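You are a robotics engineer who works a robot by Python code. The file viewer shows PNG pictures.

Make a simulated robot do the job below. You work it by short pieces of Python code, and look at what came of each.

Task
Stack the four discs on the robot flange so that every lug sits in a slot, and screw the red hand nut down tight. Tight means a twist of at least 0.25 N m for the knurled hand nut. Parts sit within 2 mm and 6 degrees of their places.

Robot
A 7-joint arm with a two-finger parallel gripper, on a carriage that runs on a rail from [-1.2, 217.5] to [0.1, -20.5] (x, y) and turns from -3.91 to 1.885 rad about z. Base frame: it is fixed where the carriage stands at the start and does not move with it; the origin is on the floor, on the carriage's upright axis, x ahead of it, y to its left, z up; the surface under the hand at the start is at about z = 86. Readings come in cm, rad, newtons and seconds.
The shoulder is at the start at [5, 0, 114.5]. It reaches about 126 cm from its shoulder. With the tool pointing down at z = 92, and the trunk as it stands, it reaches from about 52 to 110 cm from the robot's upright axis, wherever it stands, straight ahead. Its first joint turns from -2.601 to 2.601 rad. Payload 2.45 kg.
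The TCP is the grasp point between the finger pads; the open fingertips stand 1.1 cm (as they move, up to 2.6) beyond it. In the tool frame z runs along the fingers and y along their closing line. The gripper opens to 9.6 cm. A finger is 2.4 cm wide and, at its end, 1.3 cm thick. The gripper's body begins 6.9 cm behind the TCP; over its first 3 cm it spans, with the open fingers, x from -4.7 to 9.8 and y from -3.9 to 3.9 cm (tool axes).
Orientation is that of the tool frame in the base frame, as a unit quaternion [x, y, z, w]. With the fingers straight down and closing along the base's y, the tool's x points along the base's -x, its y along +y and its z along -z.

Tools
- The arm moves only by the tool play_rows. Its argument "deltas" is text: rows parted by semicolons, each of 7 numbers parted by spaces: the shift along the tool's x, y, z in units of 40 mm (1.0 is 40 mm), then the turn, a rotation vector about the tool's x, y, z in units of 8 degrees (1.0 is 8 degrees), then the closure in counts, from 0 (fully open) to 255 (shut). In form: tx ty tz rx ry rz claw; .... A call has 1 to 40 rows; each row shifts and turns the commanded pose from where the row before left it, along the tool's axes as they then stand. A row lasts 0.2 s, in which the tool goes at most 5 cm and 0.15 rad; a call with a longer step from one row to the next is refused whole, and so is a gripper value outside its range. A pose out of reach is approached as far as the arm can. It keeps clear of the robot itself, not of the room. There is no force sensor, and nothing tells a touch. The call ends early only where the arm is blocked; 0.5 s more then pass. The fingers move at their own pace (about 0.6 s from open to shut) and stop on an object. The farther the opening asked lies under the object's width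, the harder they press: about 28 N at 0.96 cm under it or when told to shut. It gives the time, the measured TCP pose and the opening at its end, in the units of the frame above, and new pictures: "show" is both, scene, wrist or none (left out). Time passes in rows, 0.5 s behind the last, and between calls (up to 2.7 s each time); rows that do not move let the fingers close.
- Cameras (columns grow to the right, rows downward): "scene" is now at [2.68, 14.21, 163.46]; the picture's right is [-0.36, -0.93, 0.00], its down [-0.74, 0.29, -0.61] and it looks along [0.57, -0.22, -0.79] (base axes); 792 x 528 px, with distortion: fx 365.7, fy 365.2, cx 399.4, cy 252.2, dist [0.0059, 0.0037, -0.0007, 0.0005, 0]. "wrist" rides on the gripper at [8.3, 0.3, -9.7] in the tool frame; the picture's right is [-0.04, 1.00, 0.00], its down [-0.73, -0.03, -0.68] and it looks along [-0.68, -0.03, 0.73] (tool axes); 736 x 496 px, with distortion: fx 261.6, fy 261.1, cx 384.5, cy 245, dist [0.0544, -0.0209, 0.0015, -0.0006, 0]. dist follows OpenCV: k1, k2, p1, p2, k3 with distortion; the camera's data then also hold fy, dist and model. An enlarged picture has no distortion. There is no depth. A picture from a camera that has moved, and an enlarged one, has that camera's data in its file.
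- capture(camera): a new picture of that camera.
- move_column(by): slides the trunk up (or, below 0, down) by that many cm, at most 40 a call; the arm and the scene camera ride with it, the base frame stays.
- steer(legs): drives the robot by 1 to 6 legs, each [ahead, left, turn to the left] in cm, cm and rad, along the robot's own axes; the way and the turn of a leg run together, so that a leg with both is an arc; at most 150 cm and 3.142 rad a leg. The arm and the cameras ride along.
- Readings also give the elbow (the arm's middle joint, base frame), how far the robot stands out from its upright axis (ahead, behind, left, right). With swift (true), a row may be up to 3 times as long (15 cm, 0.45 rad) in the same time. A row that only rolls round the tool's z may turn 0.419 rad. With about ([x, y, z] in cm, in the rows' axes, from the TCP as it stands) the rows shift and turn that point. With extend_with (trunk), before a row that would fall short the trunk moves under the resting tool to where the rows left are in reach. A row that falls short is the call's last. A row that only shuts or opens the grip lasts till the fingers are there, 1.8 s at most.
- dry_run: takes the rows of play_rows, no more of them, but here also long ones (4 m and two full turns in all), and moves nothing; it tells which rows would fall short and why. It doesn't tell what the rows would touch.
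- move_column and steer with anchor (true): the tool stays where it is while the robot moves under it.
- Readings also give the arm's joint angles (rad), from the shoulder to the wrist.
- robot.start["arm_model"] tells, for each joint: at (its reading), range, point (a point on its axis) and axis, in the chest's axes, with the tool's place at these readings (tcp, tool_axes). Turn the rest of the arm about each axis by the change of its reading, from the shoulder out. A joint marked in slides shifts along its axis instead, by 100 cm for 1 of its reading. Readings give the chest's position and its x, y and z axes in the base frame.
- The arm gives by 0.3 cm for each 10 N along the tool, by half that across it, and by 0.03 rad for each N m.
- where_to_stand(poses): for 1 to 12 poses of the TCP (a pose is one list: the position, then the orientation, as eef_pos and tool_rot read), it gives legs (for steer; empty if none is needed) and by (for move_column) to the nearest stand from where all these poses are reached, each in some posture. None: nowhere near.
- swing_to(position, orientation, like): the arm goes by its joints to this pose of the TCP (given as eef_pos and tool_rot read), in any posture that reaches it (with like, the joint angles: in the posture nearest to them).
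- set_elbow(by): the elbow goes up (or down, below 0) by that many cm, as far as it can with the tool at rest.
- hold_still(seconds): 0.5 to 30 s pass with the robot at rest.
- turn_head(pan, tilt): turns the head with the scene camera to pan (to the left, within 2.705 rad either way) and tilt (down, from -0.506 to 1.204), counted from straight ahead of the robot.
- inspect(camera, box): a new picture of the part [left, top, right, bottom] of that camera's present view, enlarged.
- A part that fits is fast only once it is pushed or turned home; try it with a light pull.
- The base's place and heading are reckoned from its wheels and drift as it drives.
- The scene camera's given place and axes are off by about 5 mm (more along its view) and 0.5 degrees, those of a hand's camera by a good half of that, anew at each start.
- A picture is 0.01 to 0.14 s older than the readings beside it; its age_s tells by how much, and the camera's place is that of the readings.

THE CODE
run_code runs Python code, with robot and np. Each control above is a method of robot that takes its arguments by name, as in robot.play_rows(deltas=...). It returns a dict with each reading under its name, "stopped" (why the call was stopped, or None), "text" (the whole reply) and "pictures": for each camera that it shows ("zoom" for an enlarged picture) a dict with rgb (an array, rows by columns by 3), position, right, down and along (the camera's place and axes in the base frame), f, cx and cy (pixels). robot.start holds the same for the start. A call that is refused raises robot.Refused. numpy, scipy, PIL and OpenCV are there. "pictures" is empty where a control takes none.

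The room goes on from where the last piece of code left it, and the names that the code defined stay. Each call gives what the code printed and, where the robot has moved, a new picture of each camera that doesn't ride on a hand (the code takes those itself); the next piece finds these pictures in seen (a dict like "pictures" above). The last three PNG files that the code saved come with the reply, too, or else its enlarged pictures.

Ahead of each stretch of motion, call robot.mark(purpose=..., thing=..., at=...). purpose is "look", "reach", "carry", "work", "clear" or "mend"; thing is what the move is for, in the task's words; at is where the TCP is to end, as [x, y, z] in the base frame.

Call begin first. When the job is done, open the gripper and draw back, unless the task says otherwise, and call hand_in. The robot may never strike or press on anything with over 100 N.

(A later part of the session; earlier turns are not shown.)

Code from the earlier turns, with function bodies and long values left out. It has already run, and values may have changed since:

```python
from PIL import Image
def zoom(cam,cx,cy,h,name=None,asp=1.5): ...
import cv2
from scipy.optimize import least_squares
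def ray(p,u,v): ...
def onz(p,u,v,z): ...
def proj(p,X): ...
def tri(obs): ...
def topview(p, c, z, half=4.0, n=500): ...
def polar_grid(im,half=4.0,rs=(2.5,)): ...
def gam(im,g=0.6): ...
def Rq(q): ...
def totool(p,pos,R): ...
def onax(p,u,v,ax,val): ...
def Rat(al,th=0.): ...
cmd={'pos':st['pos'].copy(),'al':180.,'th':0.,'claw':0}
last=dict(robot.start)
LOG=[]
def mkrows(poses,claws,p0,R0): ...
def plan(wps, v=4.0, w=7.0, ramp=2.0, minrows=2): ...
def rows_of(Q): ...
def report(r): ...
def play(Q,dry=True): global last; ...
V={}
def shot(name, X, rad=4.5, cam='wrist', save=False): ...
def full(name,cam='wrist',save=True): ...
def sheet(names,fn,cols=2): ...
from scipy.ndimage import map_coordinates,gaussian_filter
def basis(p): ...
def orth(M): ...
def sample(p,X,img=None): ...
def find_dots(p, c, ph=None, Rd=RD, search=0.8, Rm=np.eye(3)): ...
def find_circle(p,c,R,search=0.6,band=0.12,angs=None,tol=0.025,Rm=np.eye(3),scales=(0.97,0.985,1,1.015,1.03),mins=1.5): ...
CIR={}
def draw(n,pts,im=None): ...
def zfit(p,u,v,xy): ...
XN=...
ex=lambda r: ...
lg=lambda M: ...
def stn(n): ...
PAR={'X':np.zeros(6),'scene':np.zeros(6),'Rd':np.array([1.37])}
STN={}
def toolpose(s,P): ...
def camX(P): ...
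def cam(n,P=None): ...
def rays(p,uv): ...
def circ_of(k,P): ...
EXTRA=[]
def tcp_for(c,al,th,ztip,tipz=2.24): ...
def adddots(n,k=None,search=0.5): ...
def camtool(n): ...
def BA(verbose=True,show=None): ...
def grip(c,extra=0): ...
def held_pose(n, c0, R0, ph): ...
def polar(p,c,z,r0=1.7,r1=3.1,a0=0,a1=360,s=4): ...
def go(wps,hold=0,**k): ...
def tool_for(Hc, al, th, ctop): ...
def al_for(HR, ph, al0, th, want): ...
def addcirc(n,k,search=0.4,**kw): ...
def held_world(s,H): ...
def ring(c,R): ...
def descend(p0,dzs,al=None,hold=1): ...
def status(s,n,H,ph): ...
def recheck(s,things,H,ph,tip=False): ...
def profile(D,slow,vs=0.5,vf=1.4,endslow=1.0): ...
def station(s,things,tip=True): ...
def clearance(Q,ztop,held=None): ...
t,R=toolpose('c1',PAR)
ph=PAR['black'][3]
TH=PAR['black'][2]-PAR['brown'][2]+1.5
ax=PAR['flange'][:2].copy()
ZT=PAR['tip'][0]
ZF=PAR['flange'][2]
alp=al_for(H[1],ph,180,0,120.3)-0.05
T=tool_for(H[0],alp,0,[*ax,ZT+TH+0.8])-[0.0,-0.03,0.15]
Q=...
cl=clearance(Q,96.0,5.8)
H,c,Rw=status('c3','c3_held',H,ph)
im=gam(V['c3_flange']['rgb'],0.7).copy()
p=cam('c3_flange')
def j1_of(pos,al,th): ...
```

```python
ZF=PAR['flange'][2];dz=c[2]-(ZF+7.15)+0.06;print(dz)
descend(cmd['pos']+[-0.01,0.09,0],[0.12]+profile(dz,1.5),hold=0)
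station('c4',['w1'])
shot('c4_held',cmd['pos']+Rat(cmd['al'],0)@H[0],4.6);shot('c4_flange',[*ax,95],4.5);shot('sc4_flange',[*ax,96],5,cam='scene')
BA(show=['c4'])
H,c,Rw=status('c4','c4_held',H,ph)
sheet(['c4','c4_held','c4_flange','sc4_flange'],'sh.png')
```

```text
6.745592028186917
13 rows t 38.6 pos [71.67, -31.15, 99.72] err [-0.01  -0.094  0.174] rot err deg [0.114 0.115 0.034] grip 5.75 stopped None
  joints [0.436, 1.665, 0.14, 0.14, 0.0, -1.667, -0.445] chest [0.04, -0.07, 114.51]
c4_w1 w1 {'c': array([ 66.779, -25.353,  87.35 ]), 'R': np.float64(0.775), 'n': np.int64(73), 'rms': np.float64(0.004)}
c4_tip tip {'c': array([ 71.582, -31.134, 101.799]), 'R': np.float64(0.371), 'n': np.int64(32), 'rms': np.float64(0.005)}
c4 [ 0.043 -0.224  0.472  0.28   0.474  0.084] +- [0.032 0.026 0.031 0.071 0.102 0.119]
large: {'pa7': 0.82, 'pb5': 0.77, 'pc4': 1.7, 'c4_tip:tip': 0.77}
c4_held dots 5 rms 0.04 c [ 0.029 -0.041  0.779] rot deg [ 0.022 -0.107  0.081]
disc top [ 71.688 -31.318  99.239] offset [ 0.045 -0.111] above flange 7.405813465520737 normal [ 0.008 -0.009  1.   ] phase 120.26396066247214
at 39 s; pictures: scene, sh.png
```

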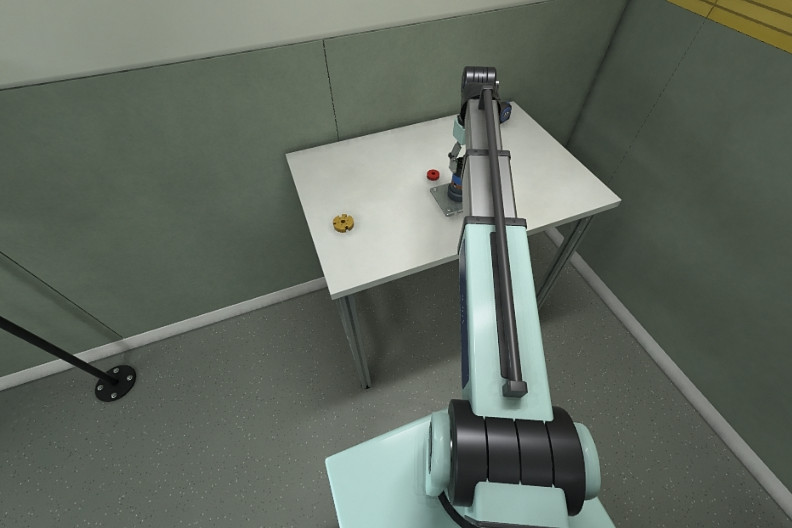

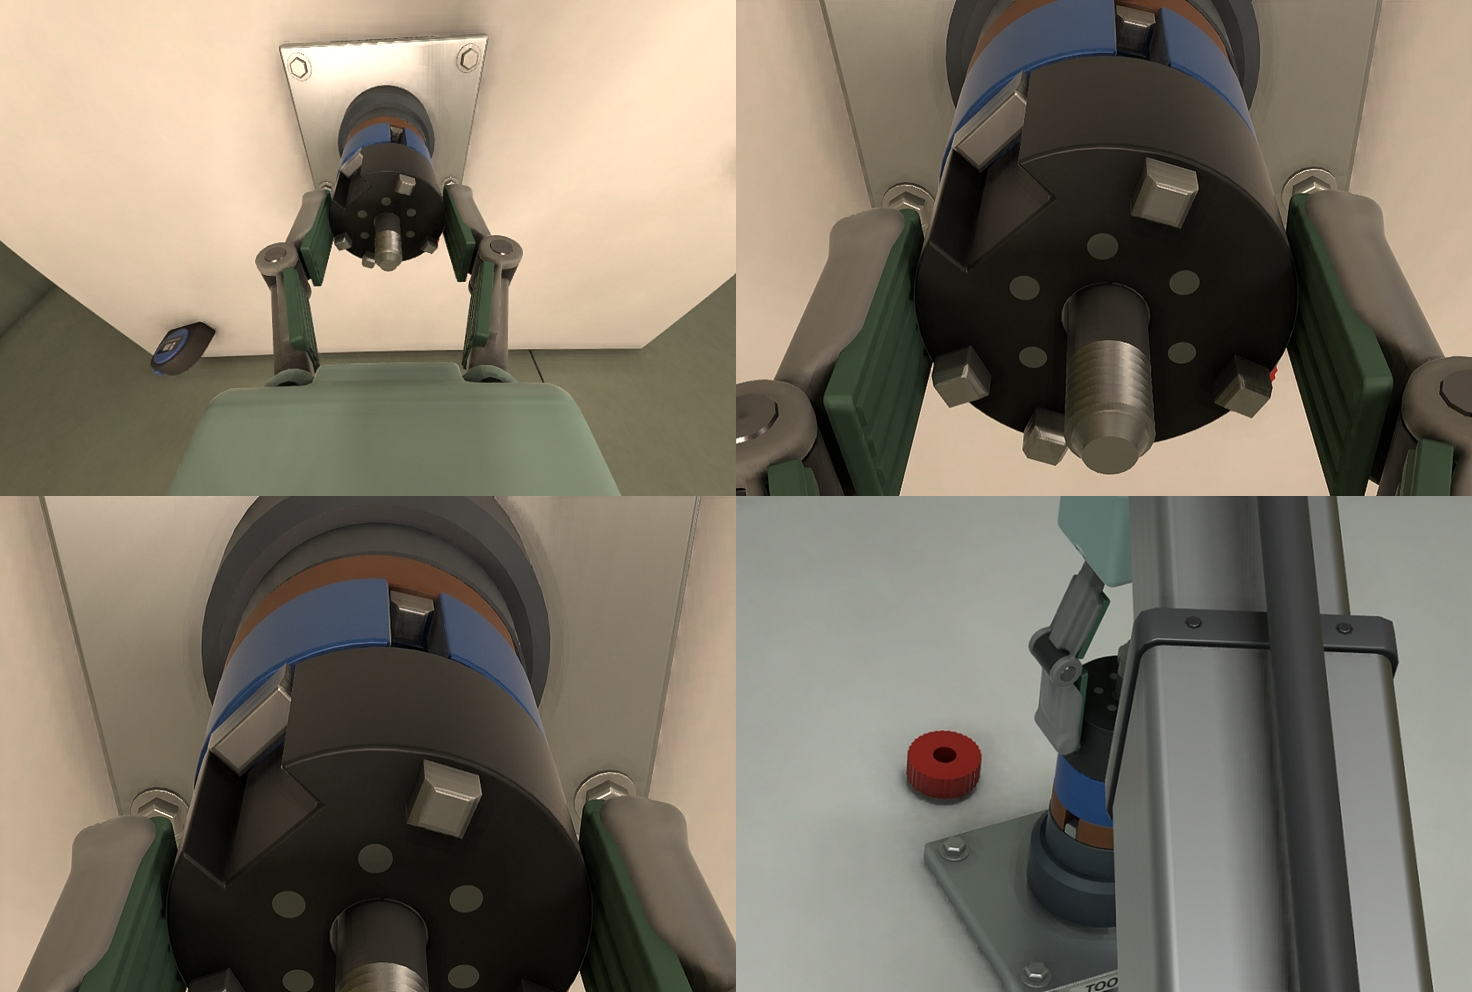

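```python
CIR.pop(('c4_tip','tip'));CIR.pop(('c4_w1','w1'))
BA(verbose=False)
pts=addcirc('c4_tip','tip',search=0.12,band=0.03,scales=(1,),mins=0.3,tol=0.01)
BA(show=['c4','flange','tip','X'])
H,c,Rw=status('c4','c4_held',H,ph)
sheet([draw('c4_tip',pts)],'sh.png',1)
```

```text
c4_tip tip {'c': array([ 71.674, -31.144, 101.815]), 'R': np.float64(0.36), 'n': np.int64(86), 'rms': np.float64(0.003)}
X [-0.192 -0.118  0.198 -0.006 -0.046  0.249] +- [0.033 0.024 0.093 0.052 0.059 0.074]
flange [ 71.655 -31.204  91.919   2.893] +- [0.025 0.026 0.096 0.005]
tip [101.827   0.362] +- [0.094 0.001]
c4 [-0.009 -0.151  0.229  0.045  0.113  0.054] +- [0.038 0.026 0.032 0.125 0.121 0.126]
large: {'pa7': 0.81, 'pb5': 0.73, 'e1': 0.75}
c4_held dots 5 rms 0.02 c [ 0.047 -0.03   0.712] rot deg [-0.007  0.087 -0.071]
disc top [ 71.623 -31.236  99.063] offset [-0.031 -0.032] above flange 7.143931557177183 normal [ 0.004 -0.005  1.   ] phase 120.30613391430978
at 39 s; pictures: sh.png
```

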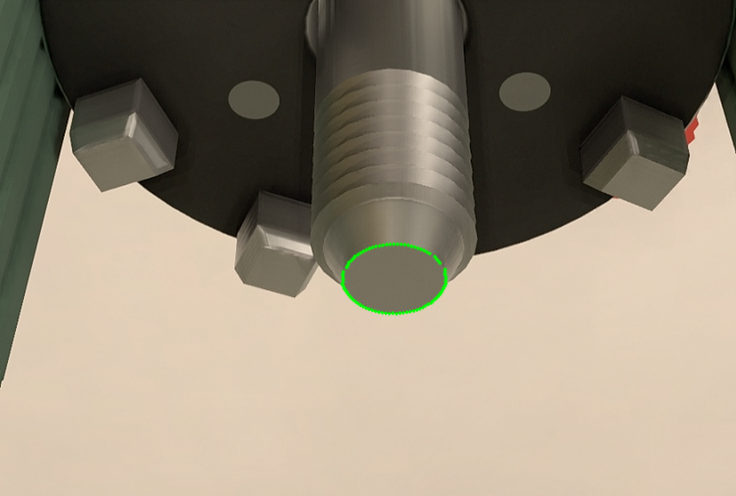

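```python
TABLE=PAR['brown'][2]-1.47
p=cmd['pos'].copy();a0_=cmd['al']
G=tcp_for(PAR['yellow'],202,0,TABLE+0.5,2.27)-[0.03,-0.04,0.05];print(G,PAR['yellow'],TABLE)
cmd['claw']=52
Q=plan([(p[0],p[1]+0.1,p[2]+3.2,a0_,0,52),(p[0],p[1]+2.2,p[2]+6.0,a0_+1,0,52),(72,-21,105,187,0,52),(73.2,0.5,96,200,0,52),(G[0],G[1],G[2]+2.8,202,0,52),(*G,202,0,52)],v=3.6)
cmd['claw']=140
cl=clearance(Q,99.06);print(np.array(cl));assert min(cl)>0.5
robot.mark(purpose='clear',thing='black disc',at=(p+[0,0,5]).tolist())
grip(52)
robot.mark(purpose='reach',thing='yellow disc',at=G.tolist())
play(np.vstack([Q,Q[-1:]]))
station('d1',['yellow'],tip=False)
shot('sd1_stack',[*ax,96.5],5,cam='scene');shot('d1_stack',[*ax,96.5],6)
BA(show=['d1','yellow'])
t,R=toolpose('d1',PAR);print('disc in tool',R.T@(PAR['yellow'][:3]-t),'want',Rat(202,0).T@(PAR['yellow'][:3]-G))
sheet(['d1','sd1_stack','d1_stack','d1_yellow'],'sh.png')
```

```text
[73.484  4.366 88.673] [73.514  4.326 87.611 26.44 ] 85.95341286489493
[ 0.8  1.4  1.7  1.2  3.   5.   7.5 10.4 12.9 15.5 18.4 21.2 24.  25.9
 26.  26. ]
1 rows t 39.2 pos [71.72, -31.13, 99.67] err [ 0.04  -0.074  0.124] rot err deg [-0.     0.115  0.034] grip 7.61 stopped None
  joints [0.436, 1.663, 0.14, 0.14, 0.0, -1.665, -0.445] chest [0.04, -0.07, 114.51]
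17 rows t 43.0 pos [73.56, 4.3, 88.7] err [ 0.076 -0.066  0.027] rot err deg [-0.091 -0.134  0.26 ] grip 7.61 stopped None
  joints [-0.063, 1.511, 0.113, 0.113, -0.002, -1.51, -0.325] chest [0.04, -0.07, 114.51]
d1_yellow {'c': array([73.457,  4.458, 87.611]), 'ph': np.float64(26.181155411115697), 'Rd': np.float64(1.3371241582327669), 'res': np.float64(0.0022589704505682493), 'n': 6}
yellow [73.529  4.345 87.608 26.42 ] +- [0.038 0.033 0.098 0.102]
d1 [ 0.02  -0.136  0.071 -0.09  -0.128  0.207] +- [0.033 0.032 0.032 0.106 0.105 0.095]
large: {'pa7': 0.8, 'pb5': 0.72, 'e1': 0.78}
disc in tool [-0.065  0.099  1.136] want [-0.034 -0.036  1.065]
at 43 s; pictures: scene, sh.png
```

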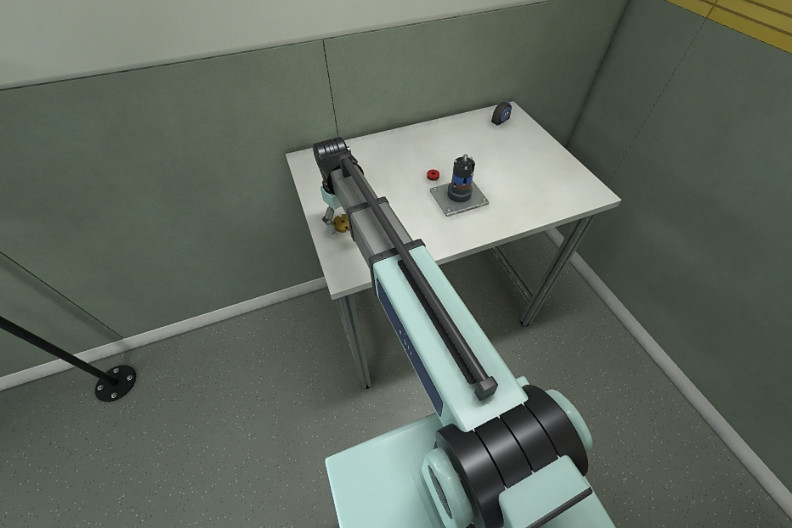

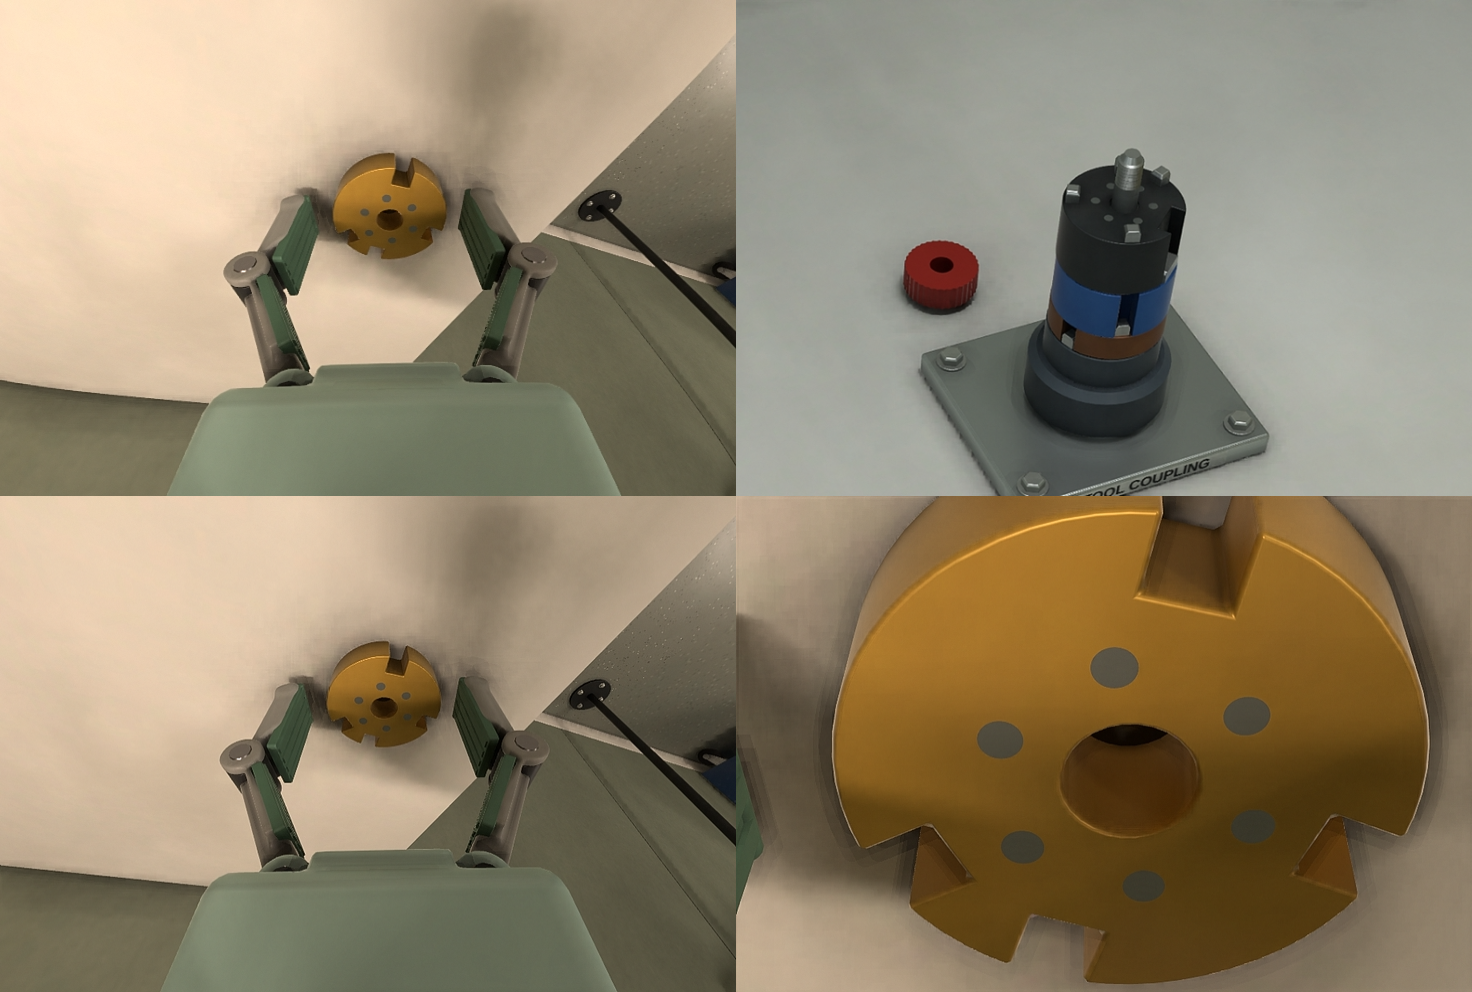

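```python
print(find_dots(cam('sd1_stack'),[*ax,99.06],0,Rd=1.35,search=0.3)[1])
grip(140,1)
shot('d2_held',PAR['yellow'][:3],3.8)
t,R=toolpose('d1',PAR);ph=PAR['yellow'][3]
H=held_pose('d2_held',R.T@(PAR['yellow'][:3]-t),R.T,ph)
assert 5.5<last['grip_width']<6.0
TH=1.62
ax=PAR['flange'][:2].copy();ZT=PAR['tip'][0];ZF=PAR['flange'][2]
alp=al_for(H[1],ph,176,0,0.3)-0.05
T=tool_for(H[0],alp,0,[*ax,ZT+TH+0.8])-[0.03,-0.14,0.15];print(alp,T)
p=cmd['pos'].copy()
Q=plan([(p[0],p[1]-0.5,p[2]+3.5,201,0,140),(72.5,-12,102,190,0,140),(T[0]+0.2,T[1]+5,T[2]+1.0,alp+3,0,140),(*T,alp,0,140)],v=3.6)
cl=clearance(Q,99.06,5.8);print(np.array(cl))
robot.mark(purpose='carry',thing='yellow disc',at=tool_for(H[0],alp,0,[*ax,ZF+7.14+TH]).tolist())
play(np.vstack([Q,Q[-1:],Q[-1:]]))
full('d3')
shot('d3_held',cmd['pos']+Rat(alp,0)@H[0],4.2);shot('d3_flange',[*ax,97],4.5);shot('sd3_flange',[*ax,100],7,cam='scene')
sheet(['d3','d3_held','d3_flange','sd3_flange'],'sh.png')
```

```text
{'c': array([ 71.654, -31.194,  99.06 ]), 'ph': np.float64(0.05633292550024322), 'Rd': np.float64(1.35282164245036), 'res': np.float64(0.0021308309123368313), 'n': 3}
2 rows t 43.7 pos [73.55, 4.3, 88.73] err [ 0.066 -0.066  0.057] rot err deg [-0.225 -0.044  0.26 ] grip 5.77 stopped None
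  joints [-0.063, 1.511, 0.113, 0.113, -0.002, -1.511, -0.325] chest [0.03, -0.07, 114.51]
d2_held dots 6 rms 0.05 c [-0.073 -0.022  1.165] rot deg [-0.047  0.007  0.011]
176.04737443653747 [ 71.554 -31.029 105.268]
[25.9 25.6 24.2 21.5 18.3 15.2 12.3  9.8  7.   4.9  2.8  0.3  0.   0. ]
16 rows t 47.1 pos [71.35, -31.17, 105.29] err [-0.204 -0.141  0.022] rot err deg [ 0.229 -0.008  0.401] grip 5.77 stopped None
  joints [0.44, 1.74, 0.141, 0.141, 0.003, -1.74, -0.377] chest [0.05, -0.07, 114.51]
at 47 s; pictures: scene, d3.png, sh.png
```

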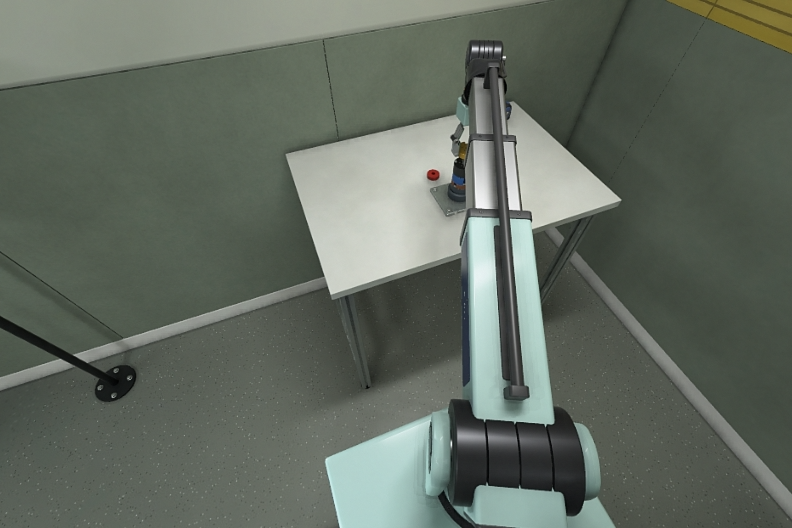

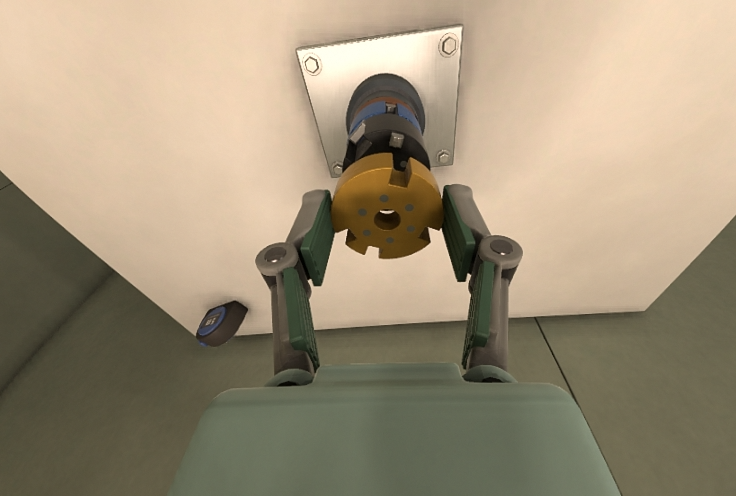

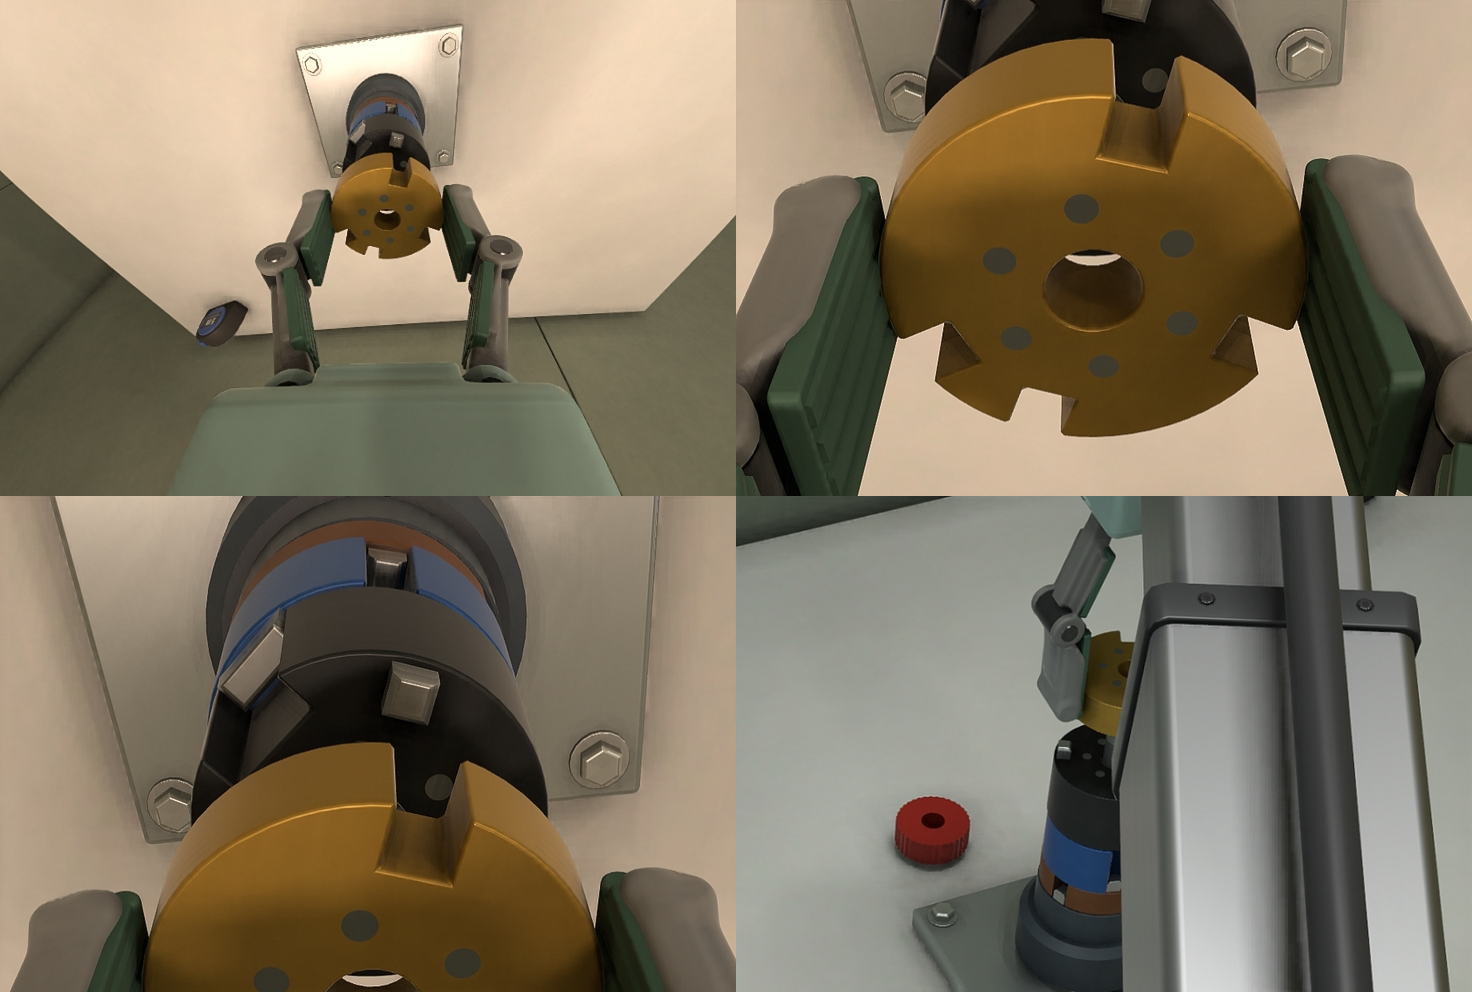

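```python
def initst(s,n):
    STN[s]=V[n];PAR[s]=np.r_[(V[n]['tcp']+V[n]['position']-V[n]['cmdR']@XN[0])/2-V[n]['cmdpos'],lg(V[n]['R']@V[n]['cmdR'].T)*0.6]
def addw(s,k):
    n=s+'_'+k;shot(n,PAR[k][:3],2)
    pts,i=find_circle(cam(n),PAR[k][:3],PAR[k][3],search=0.2,band=0.05,scales=(1,));print(n,i)
    aa=np.radians(np.arange(0,360,45.));CIR[(n,k)]=proj(cam(n),i['c']+PAR[k][3]*np.stack([np.cos(aa),np.sin(aa),0*aa],1))
initst('d3','d3_held');print(PAR['d3'])
addw('d3','w1');addw('d3','w2')
BA(show=['d3'])
H,c,Rw=status('d3','d3_held',H,ph)
pts,i=find_circle(cam('d3_flange'),[*ax,99.03],2.88,search=0.15,band=0.06,scales=(1,),angs=np.arange(105,200,2.),mins=0.5);print(i)
im=draw('d3_flange',pts);p=cam('d3_flange')
for a_ in (160.3,):
    e=np.array([np.cos(np.radians(a_)),np.sin(np.radians(a_)),0]);f_=np.array([-e[1],e[0],0])
    X=[np.array([71.64,-31.22,99.05])+r*e+w*f_ for r,w in((2.72,.35),(2.72,-.35),(2.12,-.35),(2.12,.35))]
    cv2.polylines(im,[np.round(proj(p,X)*8).astype(np.int32)],True,(255,0,0),1,cv2.LINE_AA,3)
X=np.array([71.64,-31.22,99.06])+1.35*np.array([np.cos(np.radians(120.2)),np.sin(np.radians(120.2)),0])
u,v=proj(p,X)[0];cv2.drawMarker(im,(int(round(u)),int(round(v))),(255,0,0),cv2.MARKER_CROSS,10)
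Image.fromarray(cv2.resize(im[100:350,230:600],None,fx=3,fy=3,interpolation=cv2.INTER_CUBIC)).save('tv.png')
```

```text
[-0.209 -0.227  0.062  0.002 -0.     0.004]
d3_w1 {'c': array([ 66.697, -25.485,  87.362]), 'R': np.float64(0.8000778624899989), 'n': 83, 'rms': 0.011055129120706917}
d3_w2 {'c': array([ 76.305, -25.455,  87.364]), 'R': np.float64(0.7869982731273727), 'n': 90, 'rms': 0.0052250742695987605}
d3 [-0.134 -0.131  0.011  0.221 -0.089  0.329] +- [0.035 0.035 0.031 0.101 0.097 0.067]
large: {'pa7': 0.81, 'pb5': 0.73, 'e1': 0.78}
d3_held dots 6 rms 0.02 c [-0.075 -0.024  1.177] rot deg [0.036 0.018 0.017]
disc top [ 71.495 -31.184 104.102] offset [-0.159  0.016] above flange 12.195994766379243 normal [ 0.    -0.006  1.   ] phase 0.5617931119139824
{'c': array([ 71.554, -31.108,  99.03 ]), 'R': np.float64(2.7712928930454868), 'n': 43, 'rms': 0.007865309163542786}
at 47 s; pictures: tv.png
```

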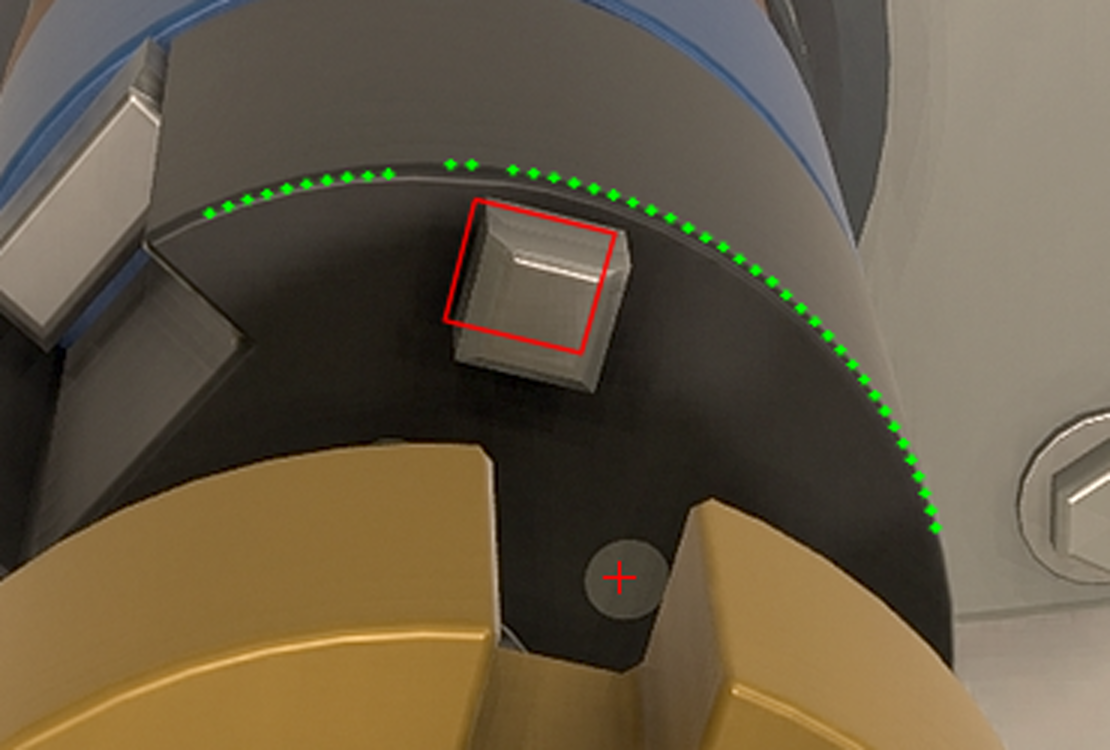

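```python
ZF=PAR['flange'][2];dz=c[2]-(ZF+7.14+1.62)+0.18;print(dz)
descend(cmd['pos']+[0.11,0.01,0],[0.1]+profile(dz,1.5,vf=0.7),al=cmd['al']-0.3,hold=0)
full('d4')
shot('d4_held',cmd['pos']+Rat(cmd['al'],0)@H[0],4.6);shot('d4_flange',[*ax,97],4.5);shot('sd4_flange',[*ax,97],5,cam='scene');shot('d4_tip',[*ax,ZT],1.2)
initst('d4','d4_held');addw('d4','w1');BA(verbose=False)
pts=addcirc('d4_tip','tip',search=0.15,band=0.03,scales=(1,),mins=0.3,tol=0.01)
BA(show=['d4'])
H,c,Rw=status('d4','d4_held',H,ph)
sheet([draw('d4_tip',pts),'d4_held','d4_flange','sd4_flange'],'sh.png')
```

```text
3.6159947663792384
10 rows t 49.6 pos [71.67, -31.07, 101.86] err [ 0.006 -0.051  0.208] rot err deg [ 0.225 -0.123  0.125] grip 5.77 stopped None
  joints [0.438, 1.693, 0.141, 0.141, 0.003, -1.693, -0.367] chest [0.01, -0.07, 114.51]
d4_w1 {'c': array([ 66.795, -25.409,  87.342]), 'R': np.float64(0.8011768205017), 'n': 78, 'rms': 0.011449800829825508}
d4_tip tip {'c': array([ 71.686, -31.158, 101.818]), 'R': np.float64(0.361), 'n': np.int64(84), 'rms': np.float64(0.002)}
d4 [-0.061 -0.132  0.185  0.269 -0.099  0.079] +- [0.029 0.021 0.029 0.068 0.087 0.116]
large: {'pa7': 0.81, 'pb5': 0.73, 'e1': 0.83}
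d4_held dots 3 rms 0.0 c [-0.071 -0.027  1.177] rot deg [-0.049 -0.002  0.004]
disc top [ 71.674 -31.177 100.66 ] offset [0.024 0.015] above flange 8.742680614948895 normal [-0.    -0.008  1.   ] phase 0.007703648800857742
at 50 s; pictures: scene, d4.png, sh.png
```

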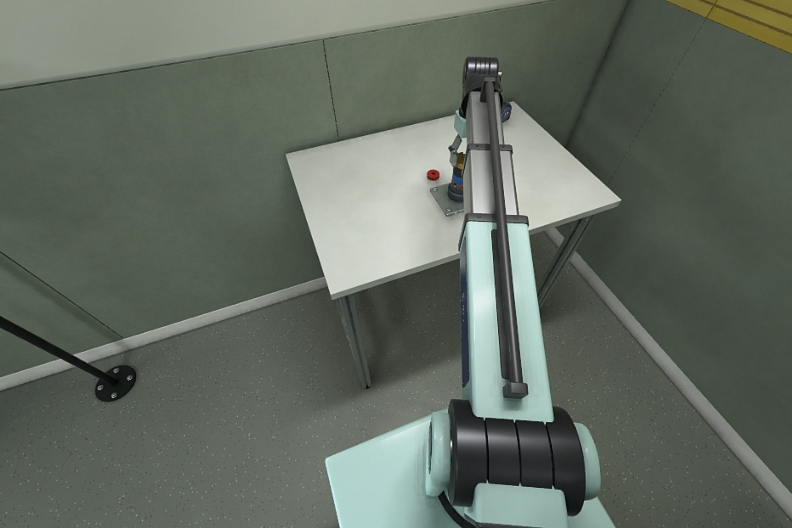

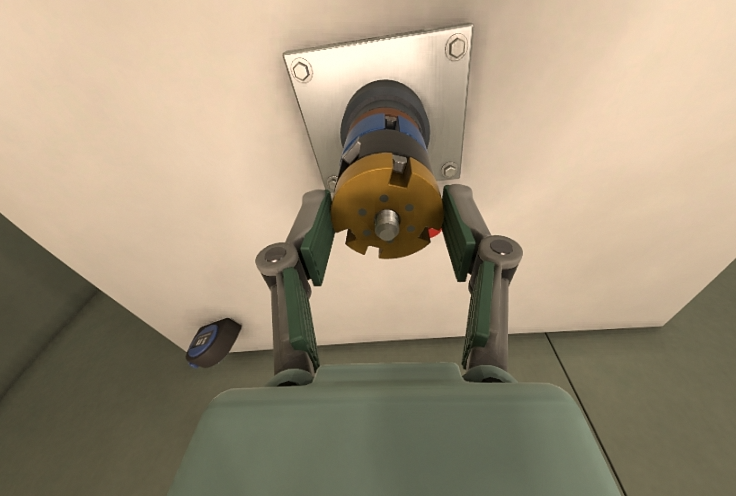

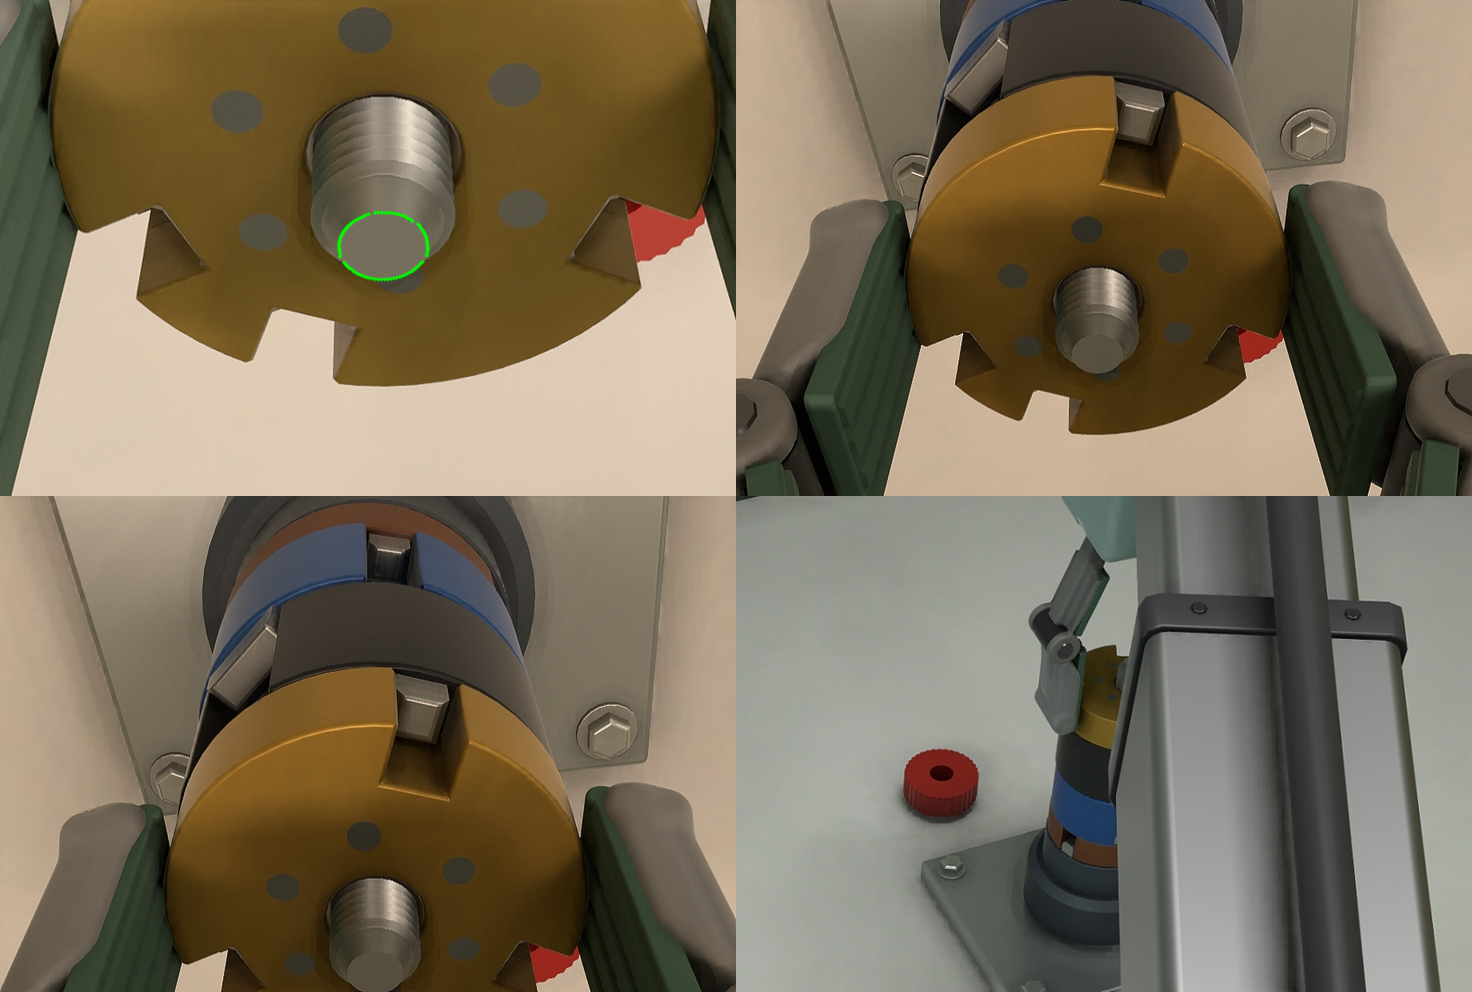

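```python
ZY=c[2];print('yellow top',ZY,'tip',PAR['tip'][0])
p_=cam('a5_nut');print(find_circle(p_,PAR['nut'][:3],2.0,search=0.05,band=0.15,scales=(1,),tol=0.1,angs=np.r_[np.arange(-110,60,2.)])[1])
p=cmd['pos'].copy();a0_=cmd['al']
G=tcp_for(PAR['nut'],250,0,TABLE+0.55,2.49)-[0.06,-0.08,0.06];print(G,PAR['nut'])
cmd['claw']=62
Q=plan([(p[0]+0.3,p[1],p[2]+2.2,a0_+2,0,62),(75.5,-30,105.6,192,0,75),(81.5,-28,101,226,0,100),(G[0],G[1],G[2]+4.5,248,0,100),(*G,250,0,100)],v=3.2,w=8)
cmd['claw']=140
cl=clearance(Q,100.1);print(np.array(cl));assert min(cl)>0.5
robot.mark(purpose='clear',thing='yellow disc',at=(p+[0,0,3]).tolist())
grip(62)
robot.mark(purpose='reach',thing='red hand nut',at=G.tolist())
play(np.vstack([Q,Q[-1:]]))
full('e1');shot('e1_nut',PAR['nut'][:3],3.2);initst('e1','e1_nut')
pts=addcirc('e1_nut','nut',search=0.25,band=0.06,scales=(1,))
BA(show=['e1','nut'])
t,R=toolpose('e1',PAR);print('nut in tool',R.T@(PAR['nut'][:3]-t))
shot('se1_stack',[*ax,96.5],6,cam='scene')
sheet(['e1',draw('e1_nut',pts),'se1_stack'],'sh.png')
```

```text
yellow top 100.66042096525948 tip 101.82760824997274
{'c': array([ 82.766, -27.643,  87.826]), 'R': np.float64(1.960553028563467), 'n': 85, 'rms': 0.018620261665856046}
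[ 82.708 -27.561  88.933] [ 82.768 -27.641  87.826   0.635]
[0.6 1.5 2.4 3.1 3.5 3.8 4.5 4.9 4.9 4.  2.2 2.2 2.3 2.3]
1 rows t 50.2 pos [71.69, -31.09, 101.68] err [ 0.026 -0.071  0.028] rot err deg [ 0.225 -0.123  0.125] grip 7.27 stopped None
  joints [0.438, 1.691, 0.141, 0.141, 0.003, -1.691, -0.365] chest [0.03, -0.07, 114.51]
15 rows t 53.4 pos [82.72, -27.51, 89.0] err [0.012 0.051 0.067] rot err deg [-0.188 -0.131  0.05 ] grip 5.8 stopped None
  joints [0.339, 1.525, 0.182, 0.182, -0.003, -1.522, -1.562] chest [0.04, -0.07, 114.51]
e1_nut nut {'c': array([ 82.739, -27.713,  87.826]), 'R': np.float64(0.632), 'n': np.int64(90), 'rms': np.float64(0.001)}
nut [ 82.779 -27.655  87.803   0.635] +- [0.024 0.025 0.09  0.002]
e1 [-0.006  0.065  0.116 -0.136 -0.184  0.03 ] +- [0.03  0.037 0.037 0.122 0.125 0.126]
large: {'pa7': 0.81, 'pb5': 0.73, 'e1': 0.82}
nut in tool [ 0.121 -0.121  1.248]
at 53 s; pictures: scene, e1.png, sh.png
```

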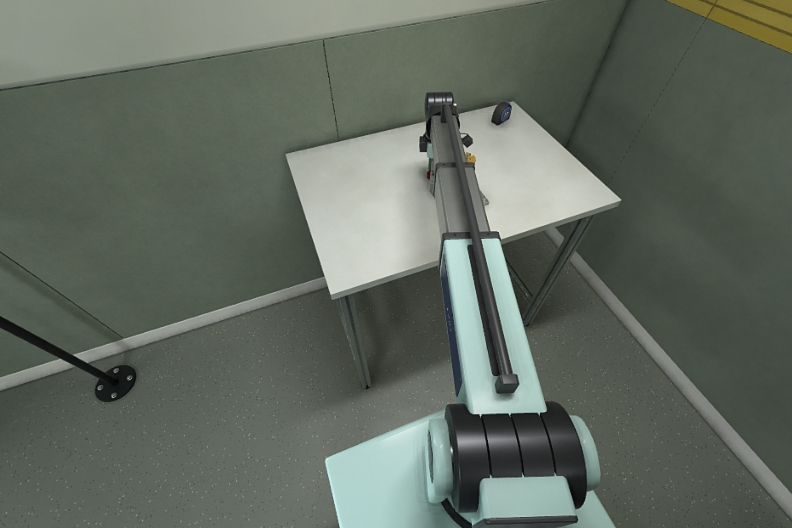

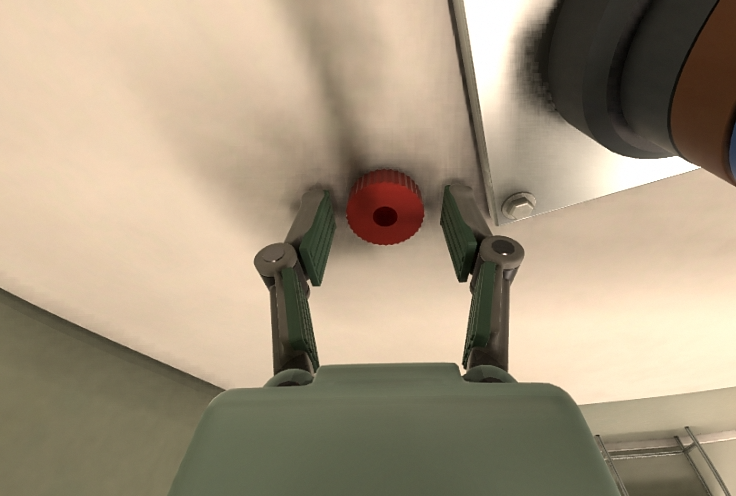

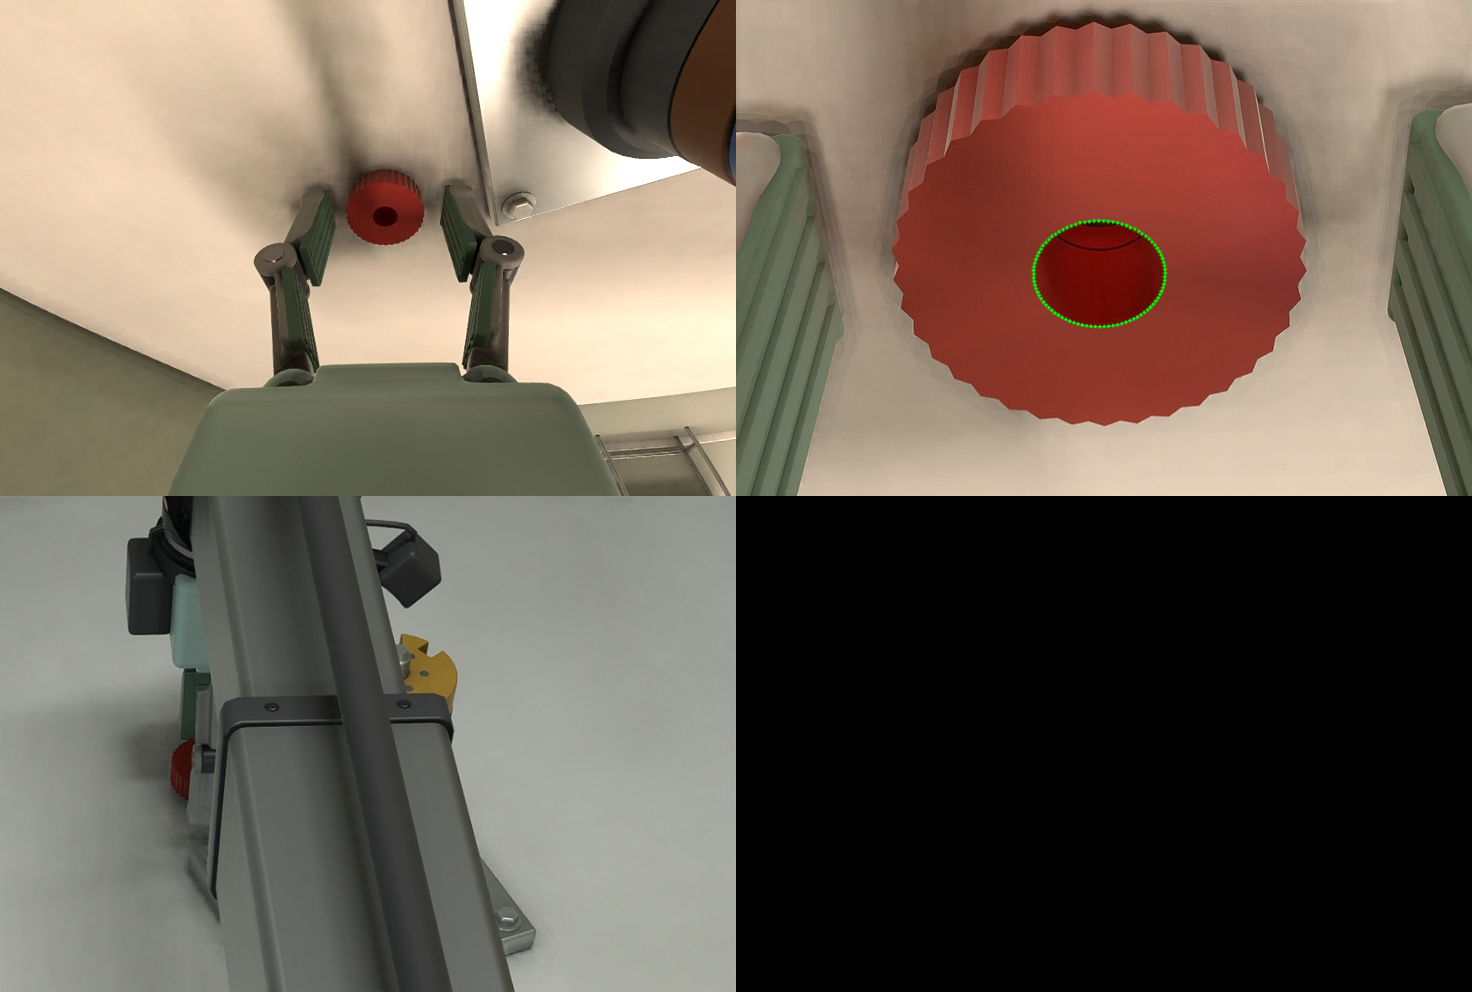

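```python
pn=cmd['pos']+Rat(250,0)@np.array([0.11,-0.08,0.04])
play(np.array([[*pn,250,0,115],[*pn,250,0,190],[*pn,250,0,190]]),dry=False)
shot('e2_held',PAR['nut'][:3],3.0)
NT=36
def nut_pose(n,c0,R0=None,show=False):
    # nut's top face in tool axes from the hole's rim and the toothed outline
    R0=np.diag([1.,-1,-1]) if R0 is None else R0
    p=camtool(n);pts,i=find_circle(p,c0,0.635,search=0.3,band=0.06,scales=(0.97,1,1.03),Rm=R0);c=i['c']
    rgb=p['rgb'].astype(float);red=(rgb[...,0]-0.5*(rgb[...,1]+rgb[...,2]))/(rgb.sum(-1)+10)
    img=np.repeat((gaussian_filter(red,0.7)*400)[...,None],3,-1)
    sc=i['R']/0.635
    an=np.radians(np.arange(105,256,0.5));rs=np.arange(1.75,2.2,0.004)*sc
    E=np.cos(an)[:,None]*R0[:,0]+np.sin(an)[:,None]*R0[:,1]
    pr=np.nan_to_num(sample(p,c+E[:,None,:]*rs[None,:,None],img)[...,0]);g=-np.gradient(gaussian_filter(pr,(0,2)),axis=1)
    uv=proj(p,c+E*rs[g.argmax(1)][:,None])
    def back(uv,c,R):
        d=rays(p,uv);t=((c-p['position'])@R[:,2])/(d@R[:,2]);return (p['position']+d*t[:,None]-c)@R
    L=back(uv,c,R0);r=np.hypot(L[:,0],L[:,1]);a_=np.arctan2(L[:,1],L[:,0]);ph0=np.angle(np.sum((r-np.median(r)).clip(-.06,.06)*np.exp(1j*NT*a_)))/NT
    def f(x,free=False):
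        R=ex(np.r_[x[3:5],0])@R0;L=back(uv,x[:3],R);L2=back(pts,x[:3],R)
        a_=np.arctan2(L[:,1],L[:,0]);tri_=np.abs(((a_-x[5])*NT/(2*np.pi)+0.5)%1-0.5)*2
        return np.r_[np.hypot(L[:,0],L[:,1])-(NR[0]-NR[1]*tri_),(np.hypot(L2[:,0],L2[:,1])-NR[2])*2,x[3:5]*0.3]
    s=least_squares(f,np.r_[c,0,0,ph0],loss='cauchy',f_scale=0.008);x=s.x
    print(n,'c',x[:3],'tilt deg',np.degrees(x[3:5]),'tooth phase',round(np.degrees(x[5])%10,2),'med res',np.median(np.abs(s.fun)).round(4),'hole only',i['c'],round(i['R'],4),'outline',np.percentile(r,[3,50,97]))
    if show: Image.fromarray(draw(n,np.vstack([uv,pts]))).save('tv.png')
    return x[:3],ex(np.r_[x[3:5],0])@R0,np.degrees(x[5])%10
NR=[2.0,0.08,0.634]
nut_pose('e1_nut',R.T@(PAR['nut'][:3]-t))
N=nut_pose('e2_held',np.array([0,0,1.22]),show=True)
```

```text
3 rows t 54.3 pos [82.75, -27.7, 89.05] err [ 0.004 -0.008  0.157] rot err deg [-0.188 -0.131  0.05 ] grip 3.9 stopped None
  joints [0.34, 1.524, 0.183, 0.183, -0.003, -1.52, -1.562] chest [0.04, -0.07, 114.51]
e1_nut c [ 0.111 -0.121  1.262] tilt deg [-0.231 -0.07 ] tooth phase 9.14 med res 0.0031 hole only [ 0.122 -0.121  1.248] 0.635 outline [1.926 1.958 1.99 ]
e2_held c [ 0.053 -0.022  1.151] tilt deg [-0.54 -0.15] tooth phase 9.0 med res 0.0033 hole only [-0.    -0.023  1.22 ] 0.6406 outline [1.939 1.975 2.015]
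at 54 s; pictures: scene, tv.png
```

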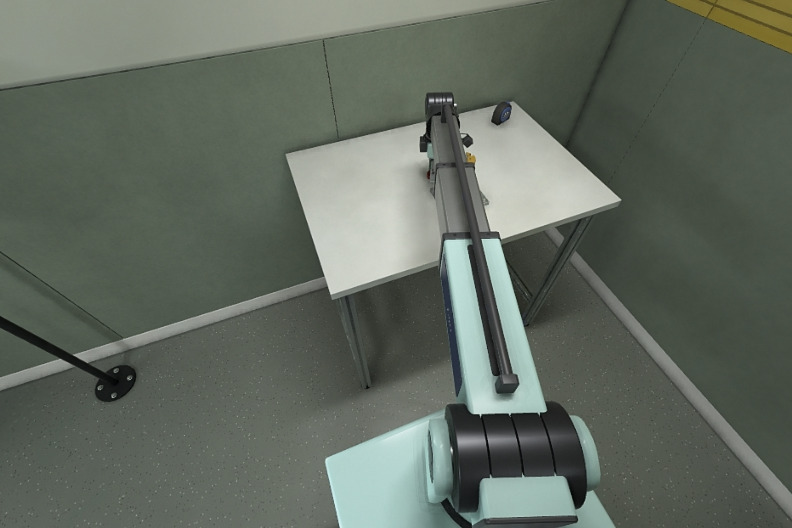

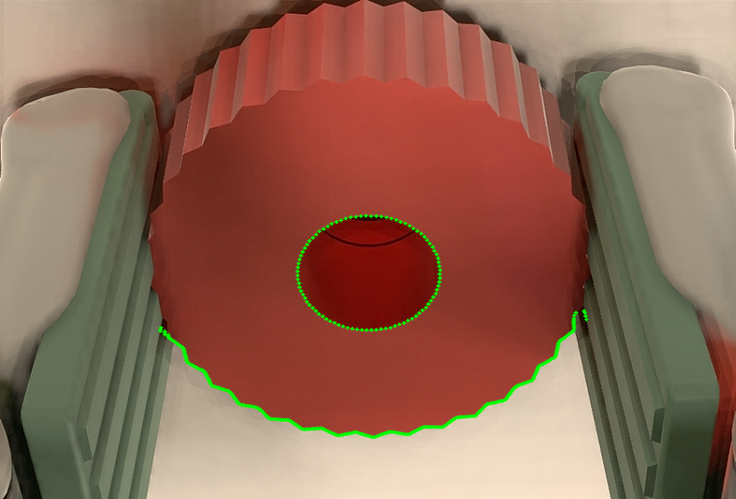

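```python
ax=PAR['flange'][:2].copy();ZT=PAR['tip'][0];NH=1.82
Nc=np.array([0.02,-0.022,1.2])
T=tool_for(Nc,320,0,[*ax,ZT+NH+0.7])-[0.0,-0.10,0.12];print(T)
p=cmd['pos'].copy()
Q=plan([(p[0]+0.1,p[1],p[2]+4,256,0,190),(81.3,-28.2,101,285,0,190),(T[0]+3.5,T[1]+1.1,T[2]+1.0,311,0,190),(*T,320,0,190)],v=3.2,w=8)
print(np.array(clearance(Q,100.1)))
robot.mark(purpose='carry',thing='red hand nut',at=(T-[0,0,1.1]).tolist())
play(np.vstack([Q,Q[-1:],Q[-1:]]))
full('e3');shot('e3_held',cmd['pos']+Rat(320,0)@Nc,3.0);shot('e3_stack',[*ax,100.6],3.6);shot('se3_stack',[*ax,101],5,cam='scene')
N=nut_pose('e3_held',Nc)
sheet(['e3','e3_held','e3_stack','se3_stack'],'sh.png')
```

```text
[ 71.626 -31.104 105.413]
[2.6 3.  3.8 4.1 3.7 3.6 3.5 2.3 2.5 2.1 1.5 1.3]
14 rows t 57.2 pos [71.66, -31.22, 105.47] err [ 0.034 -0.116  0.057] rot err deg [0.186 0.176 0.23 ] grip 3.9 stopped None
  joints [0.438, 1.742, 0.145, 0.145, 0.002, -1.747, -2.885] chest [0.04, -0.07, 114.51]
e3_held c [ 0.07  -0.019  1.131] tilt deg [-0.532 -0.042] tooth phase 9.0 med res 0.0031 hole only [ 0.016 -0.02   1.2  ] 0.639 outline [1.934 1.97  2.011]
at 57 s; pictures: scene, e3.png, sh.png
```

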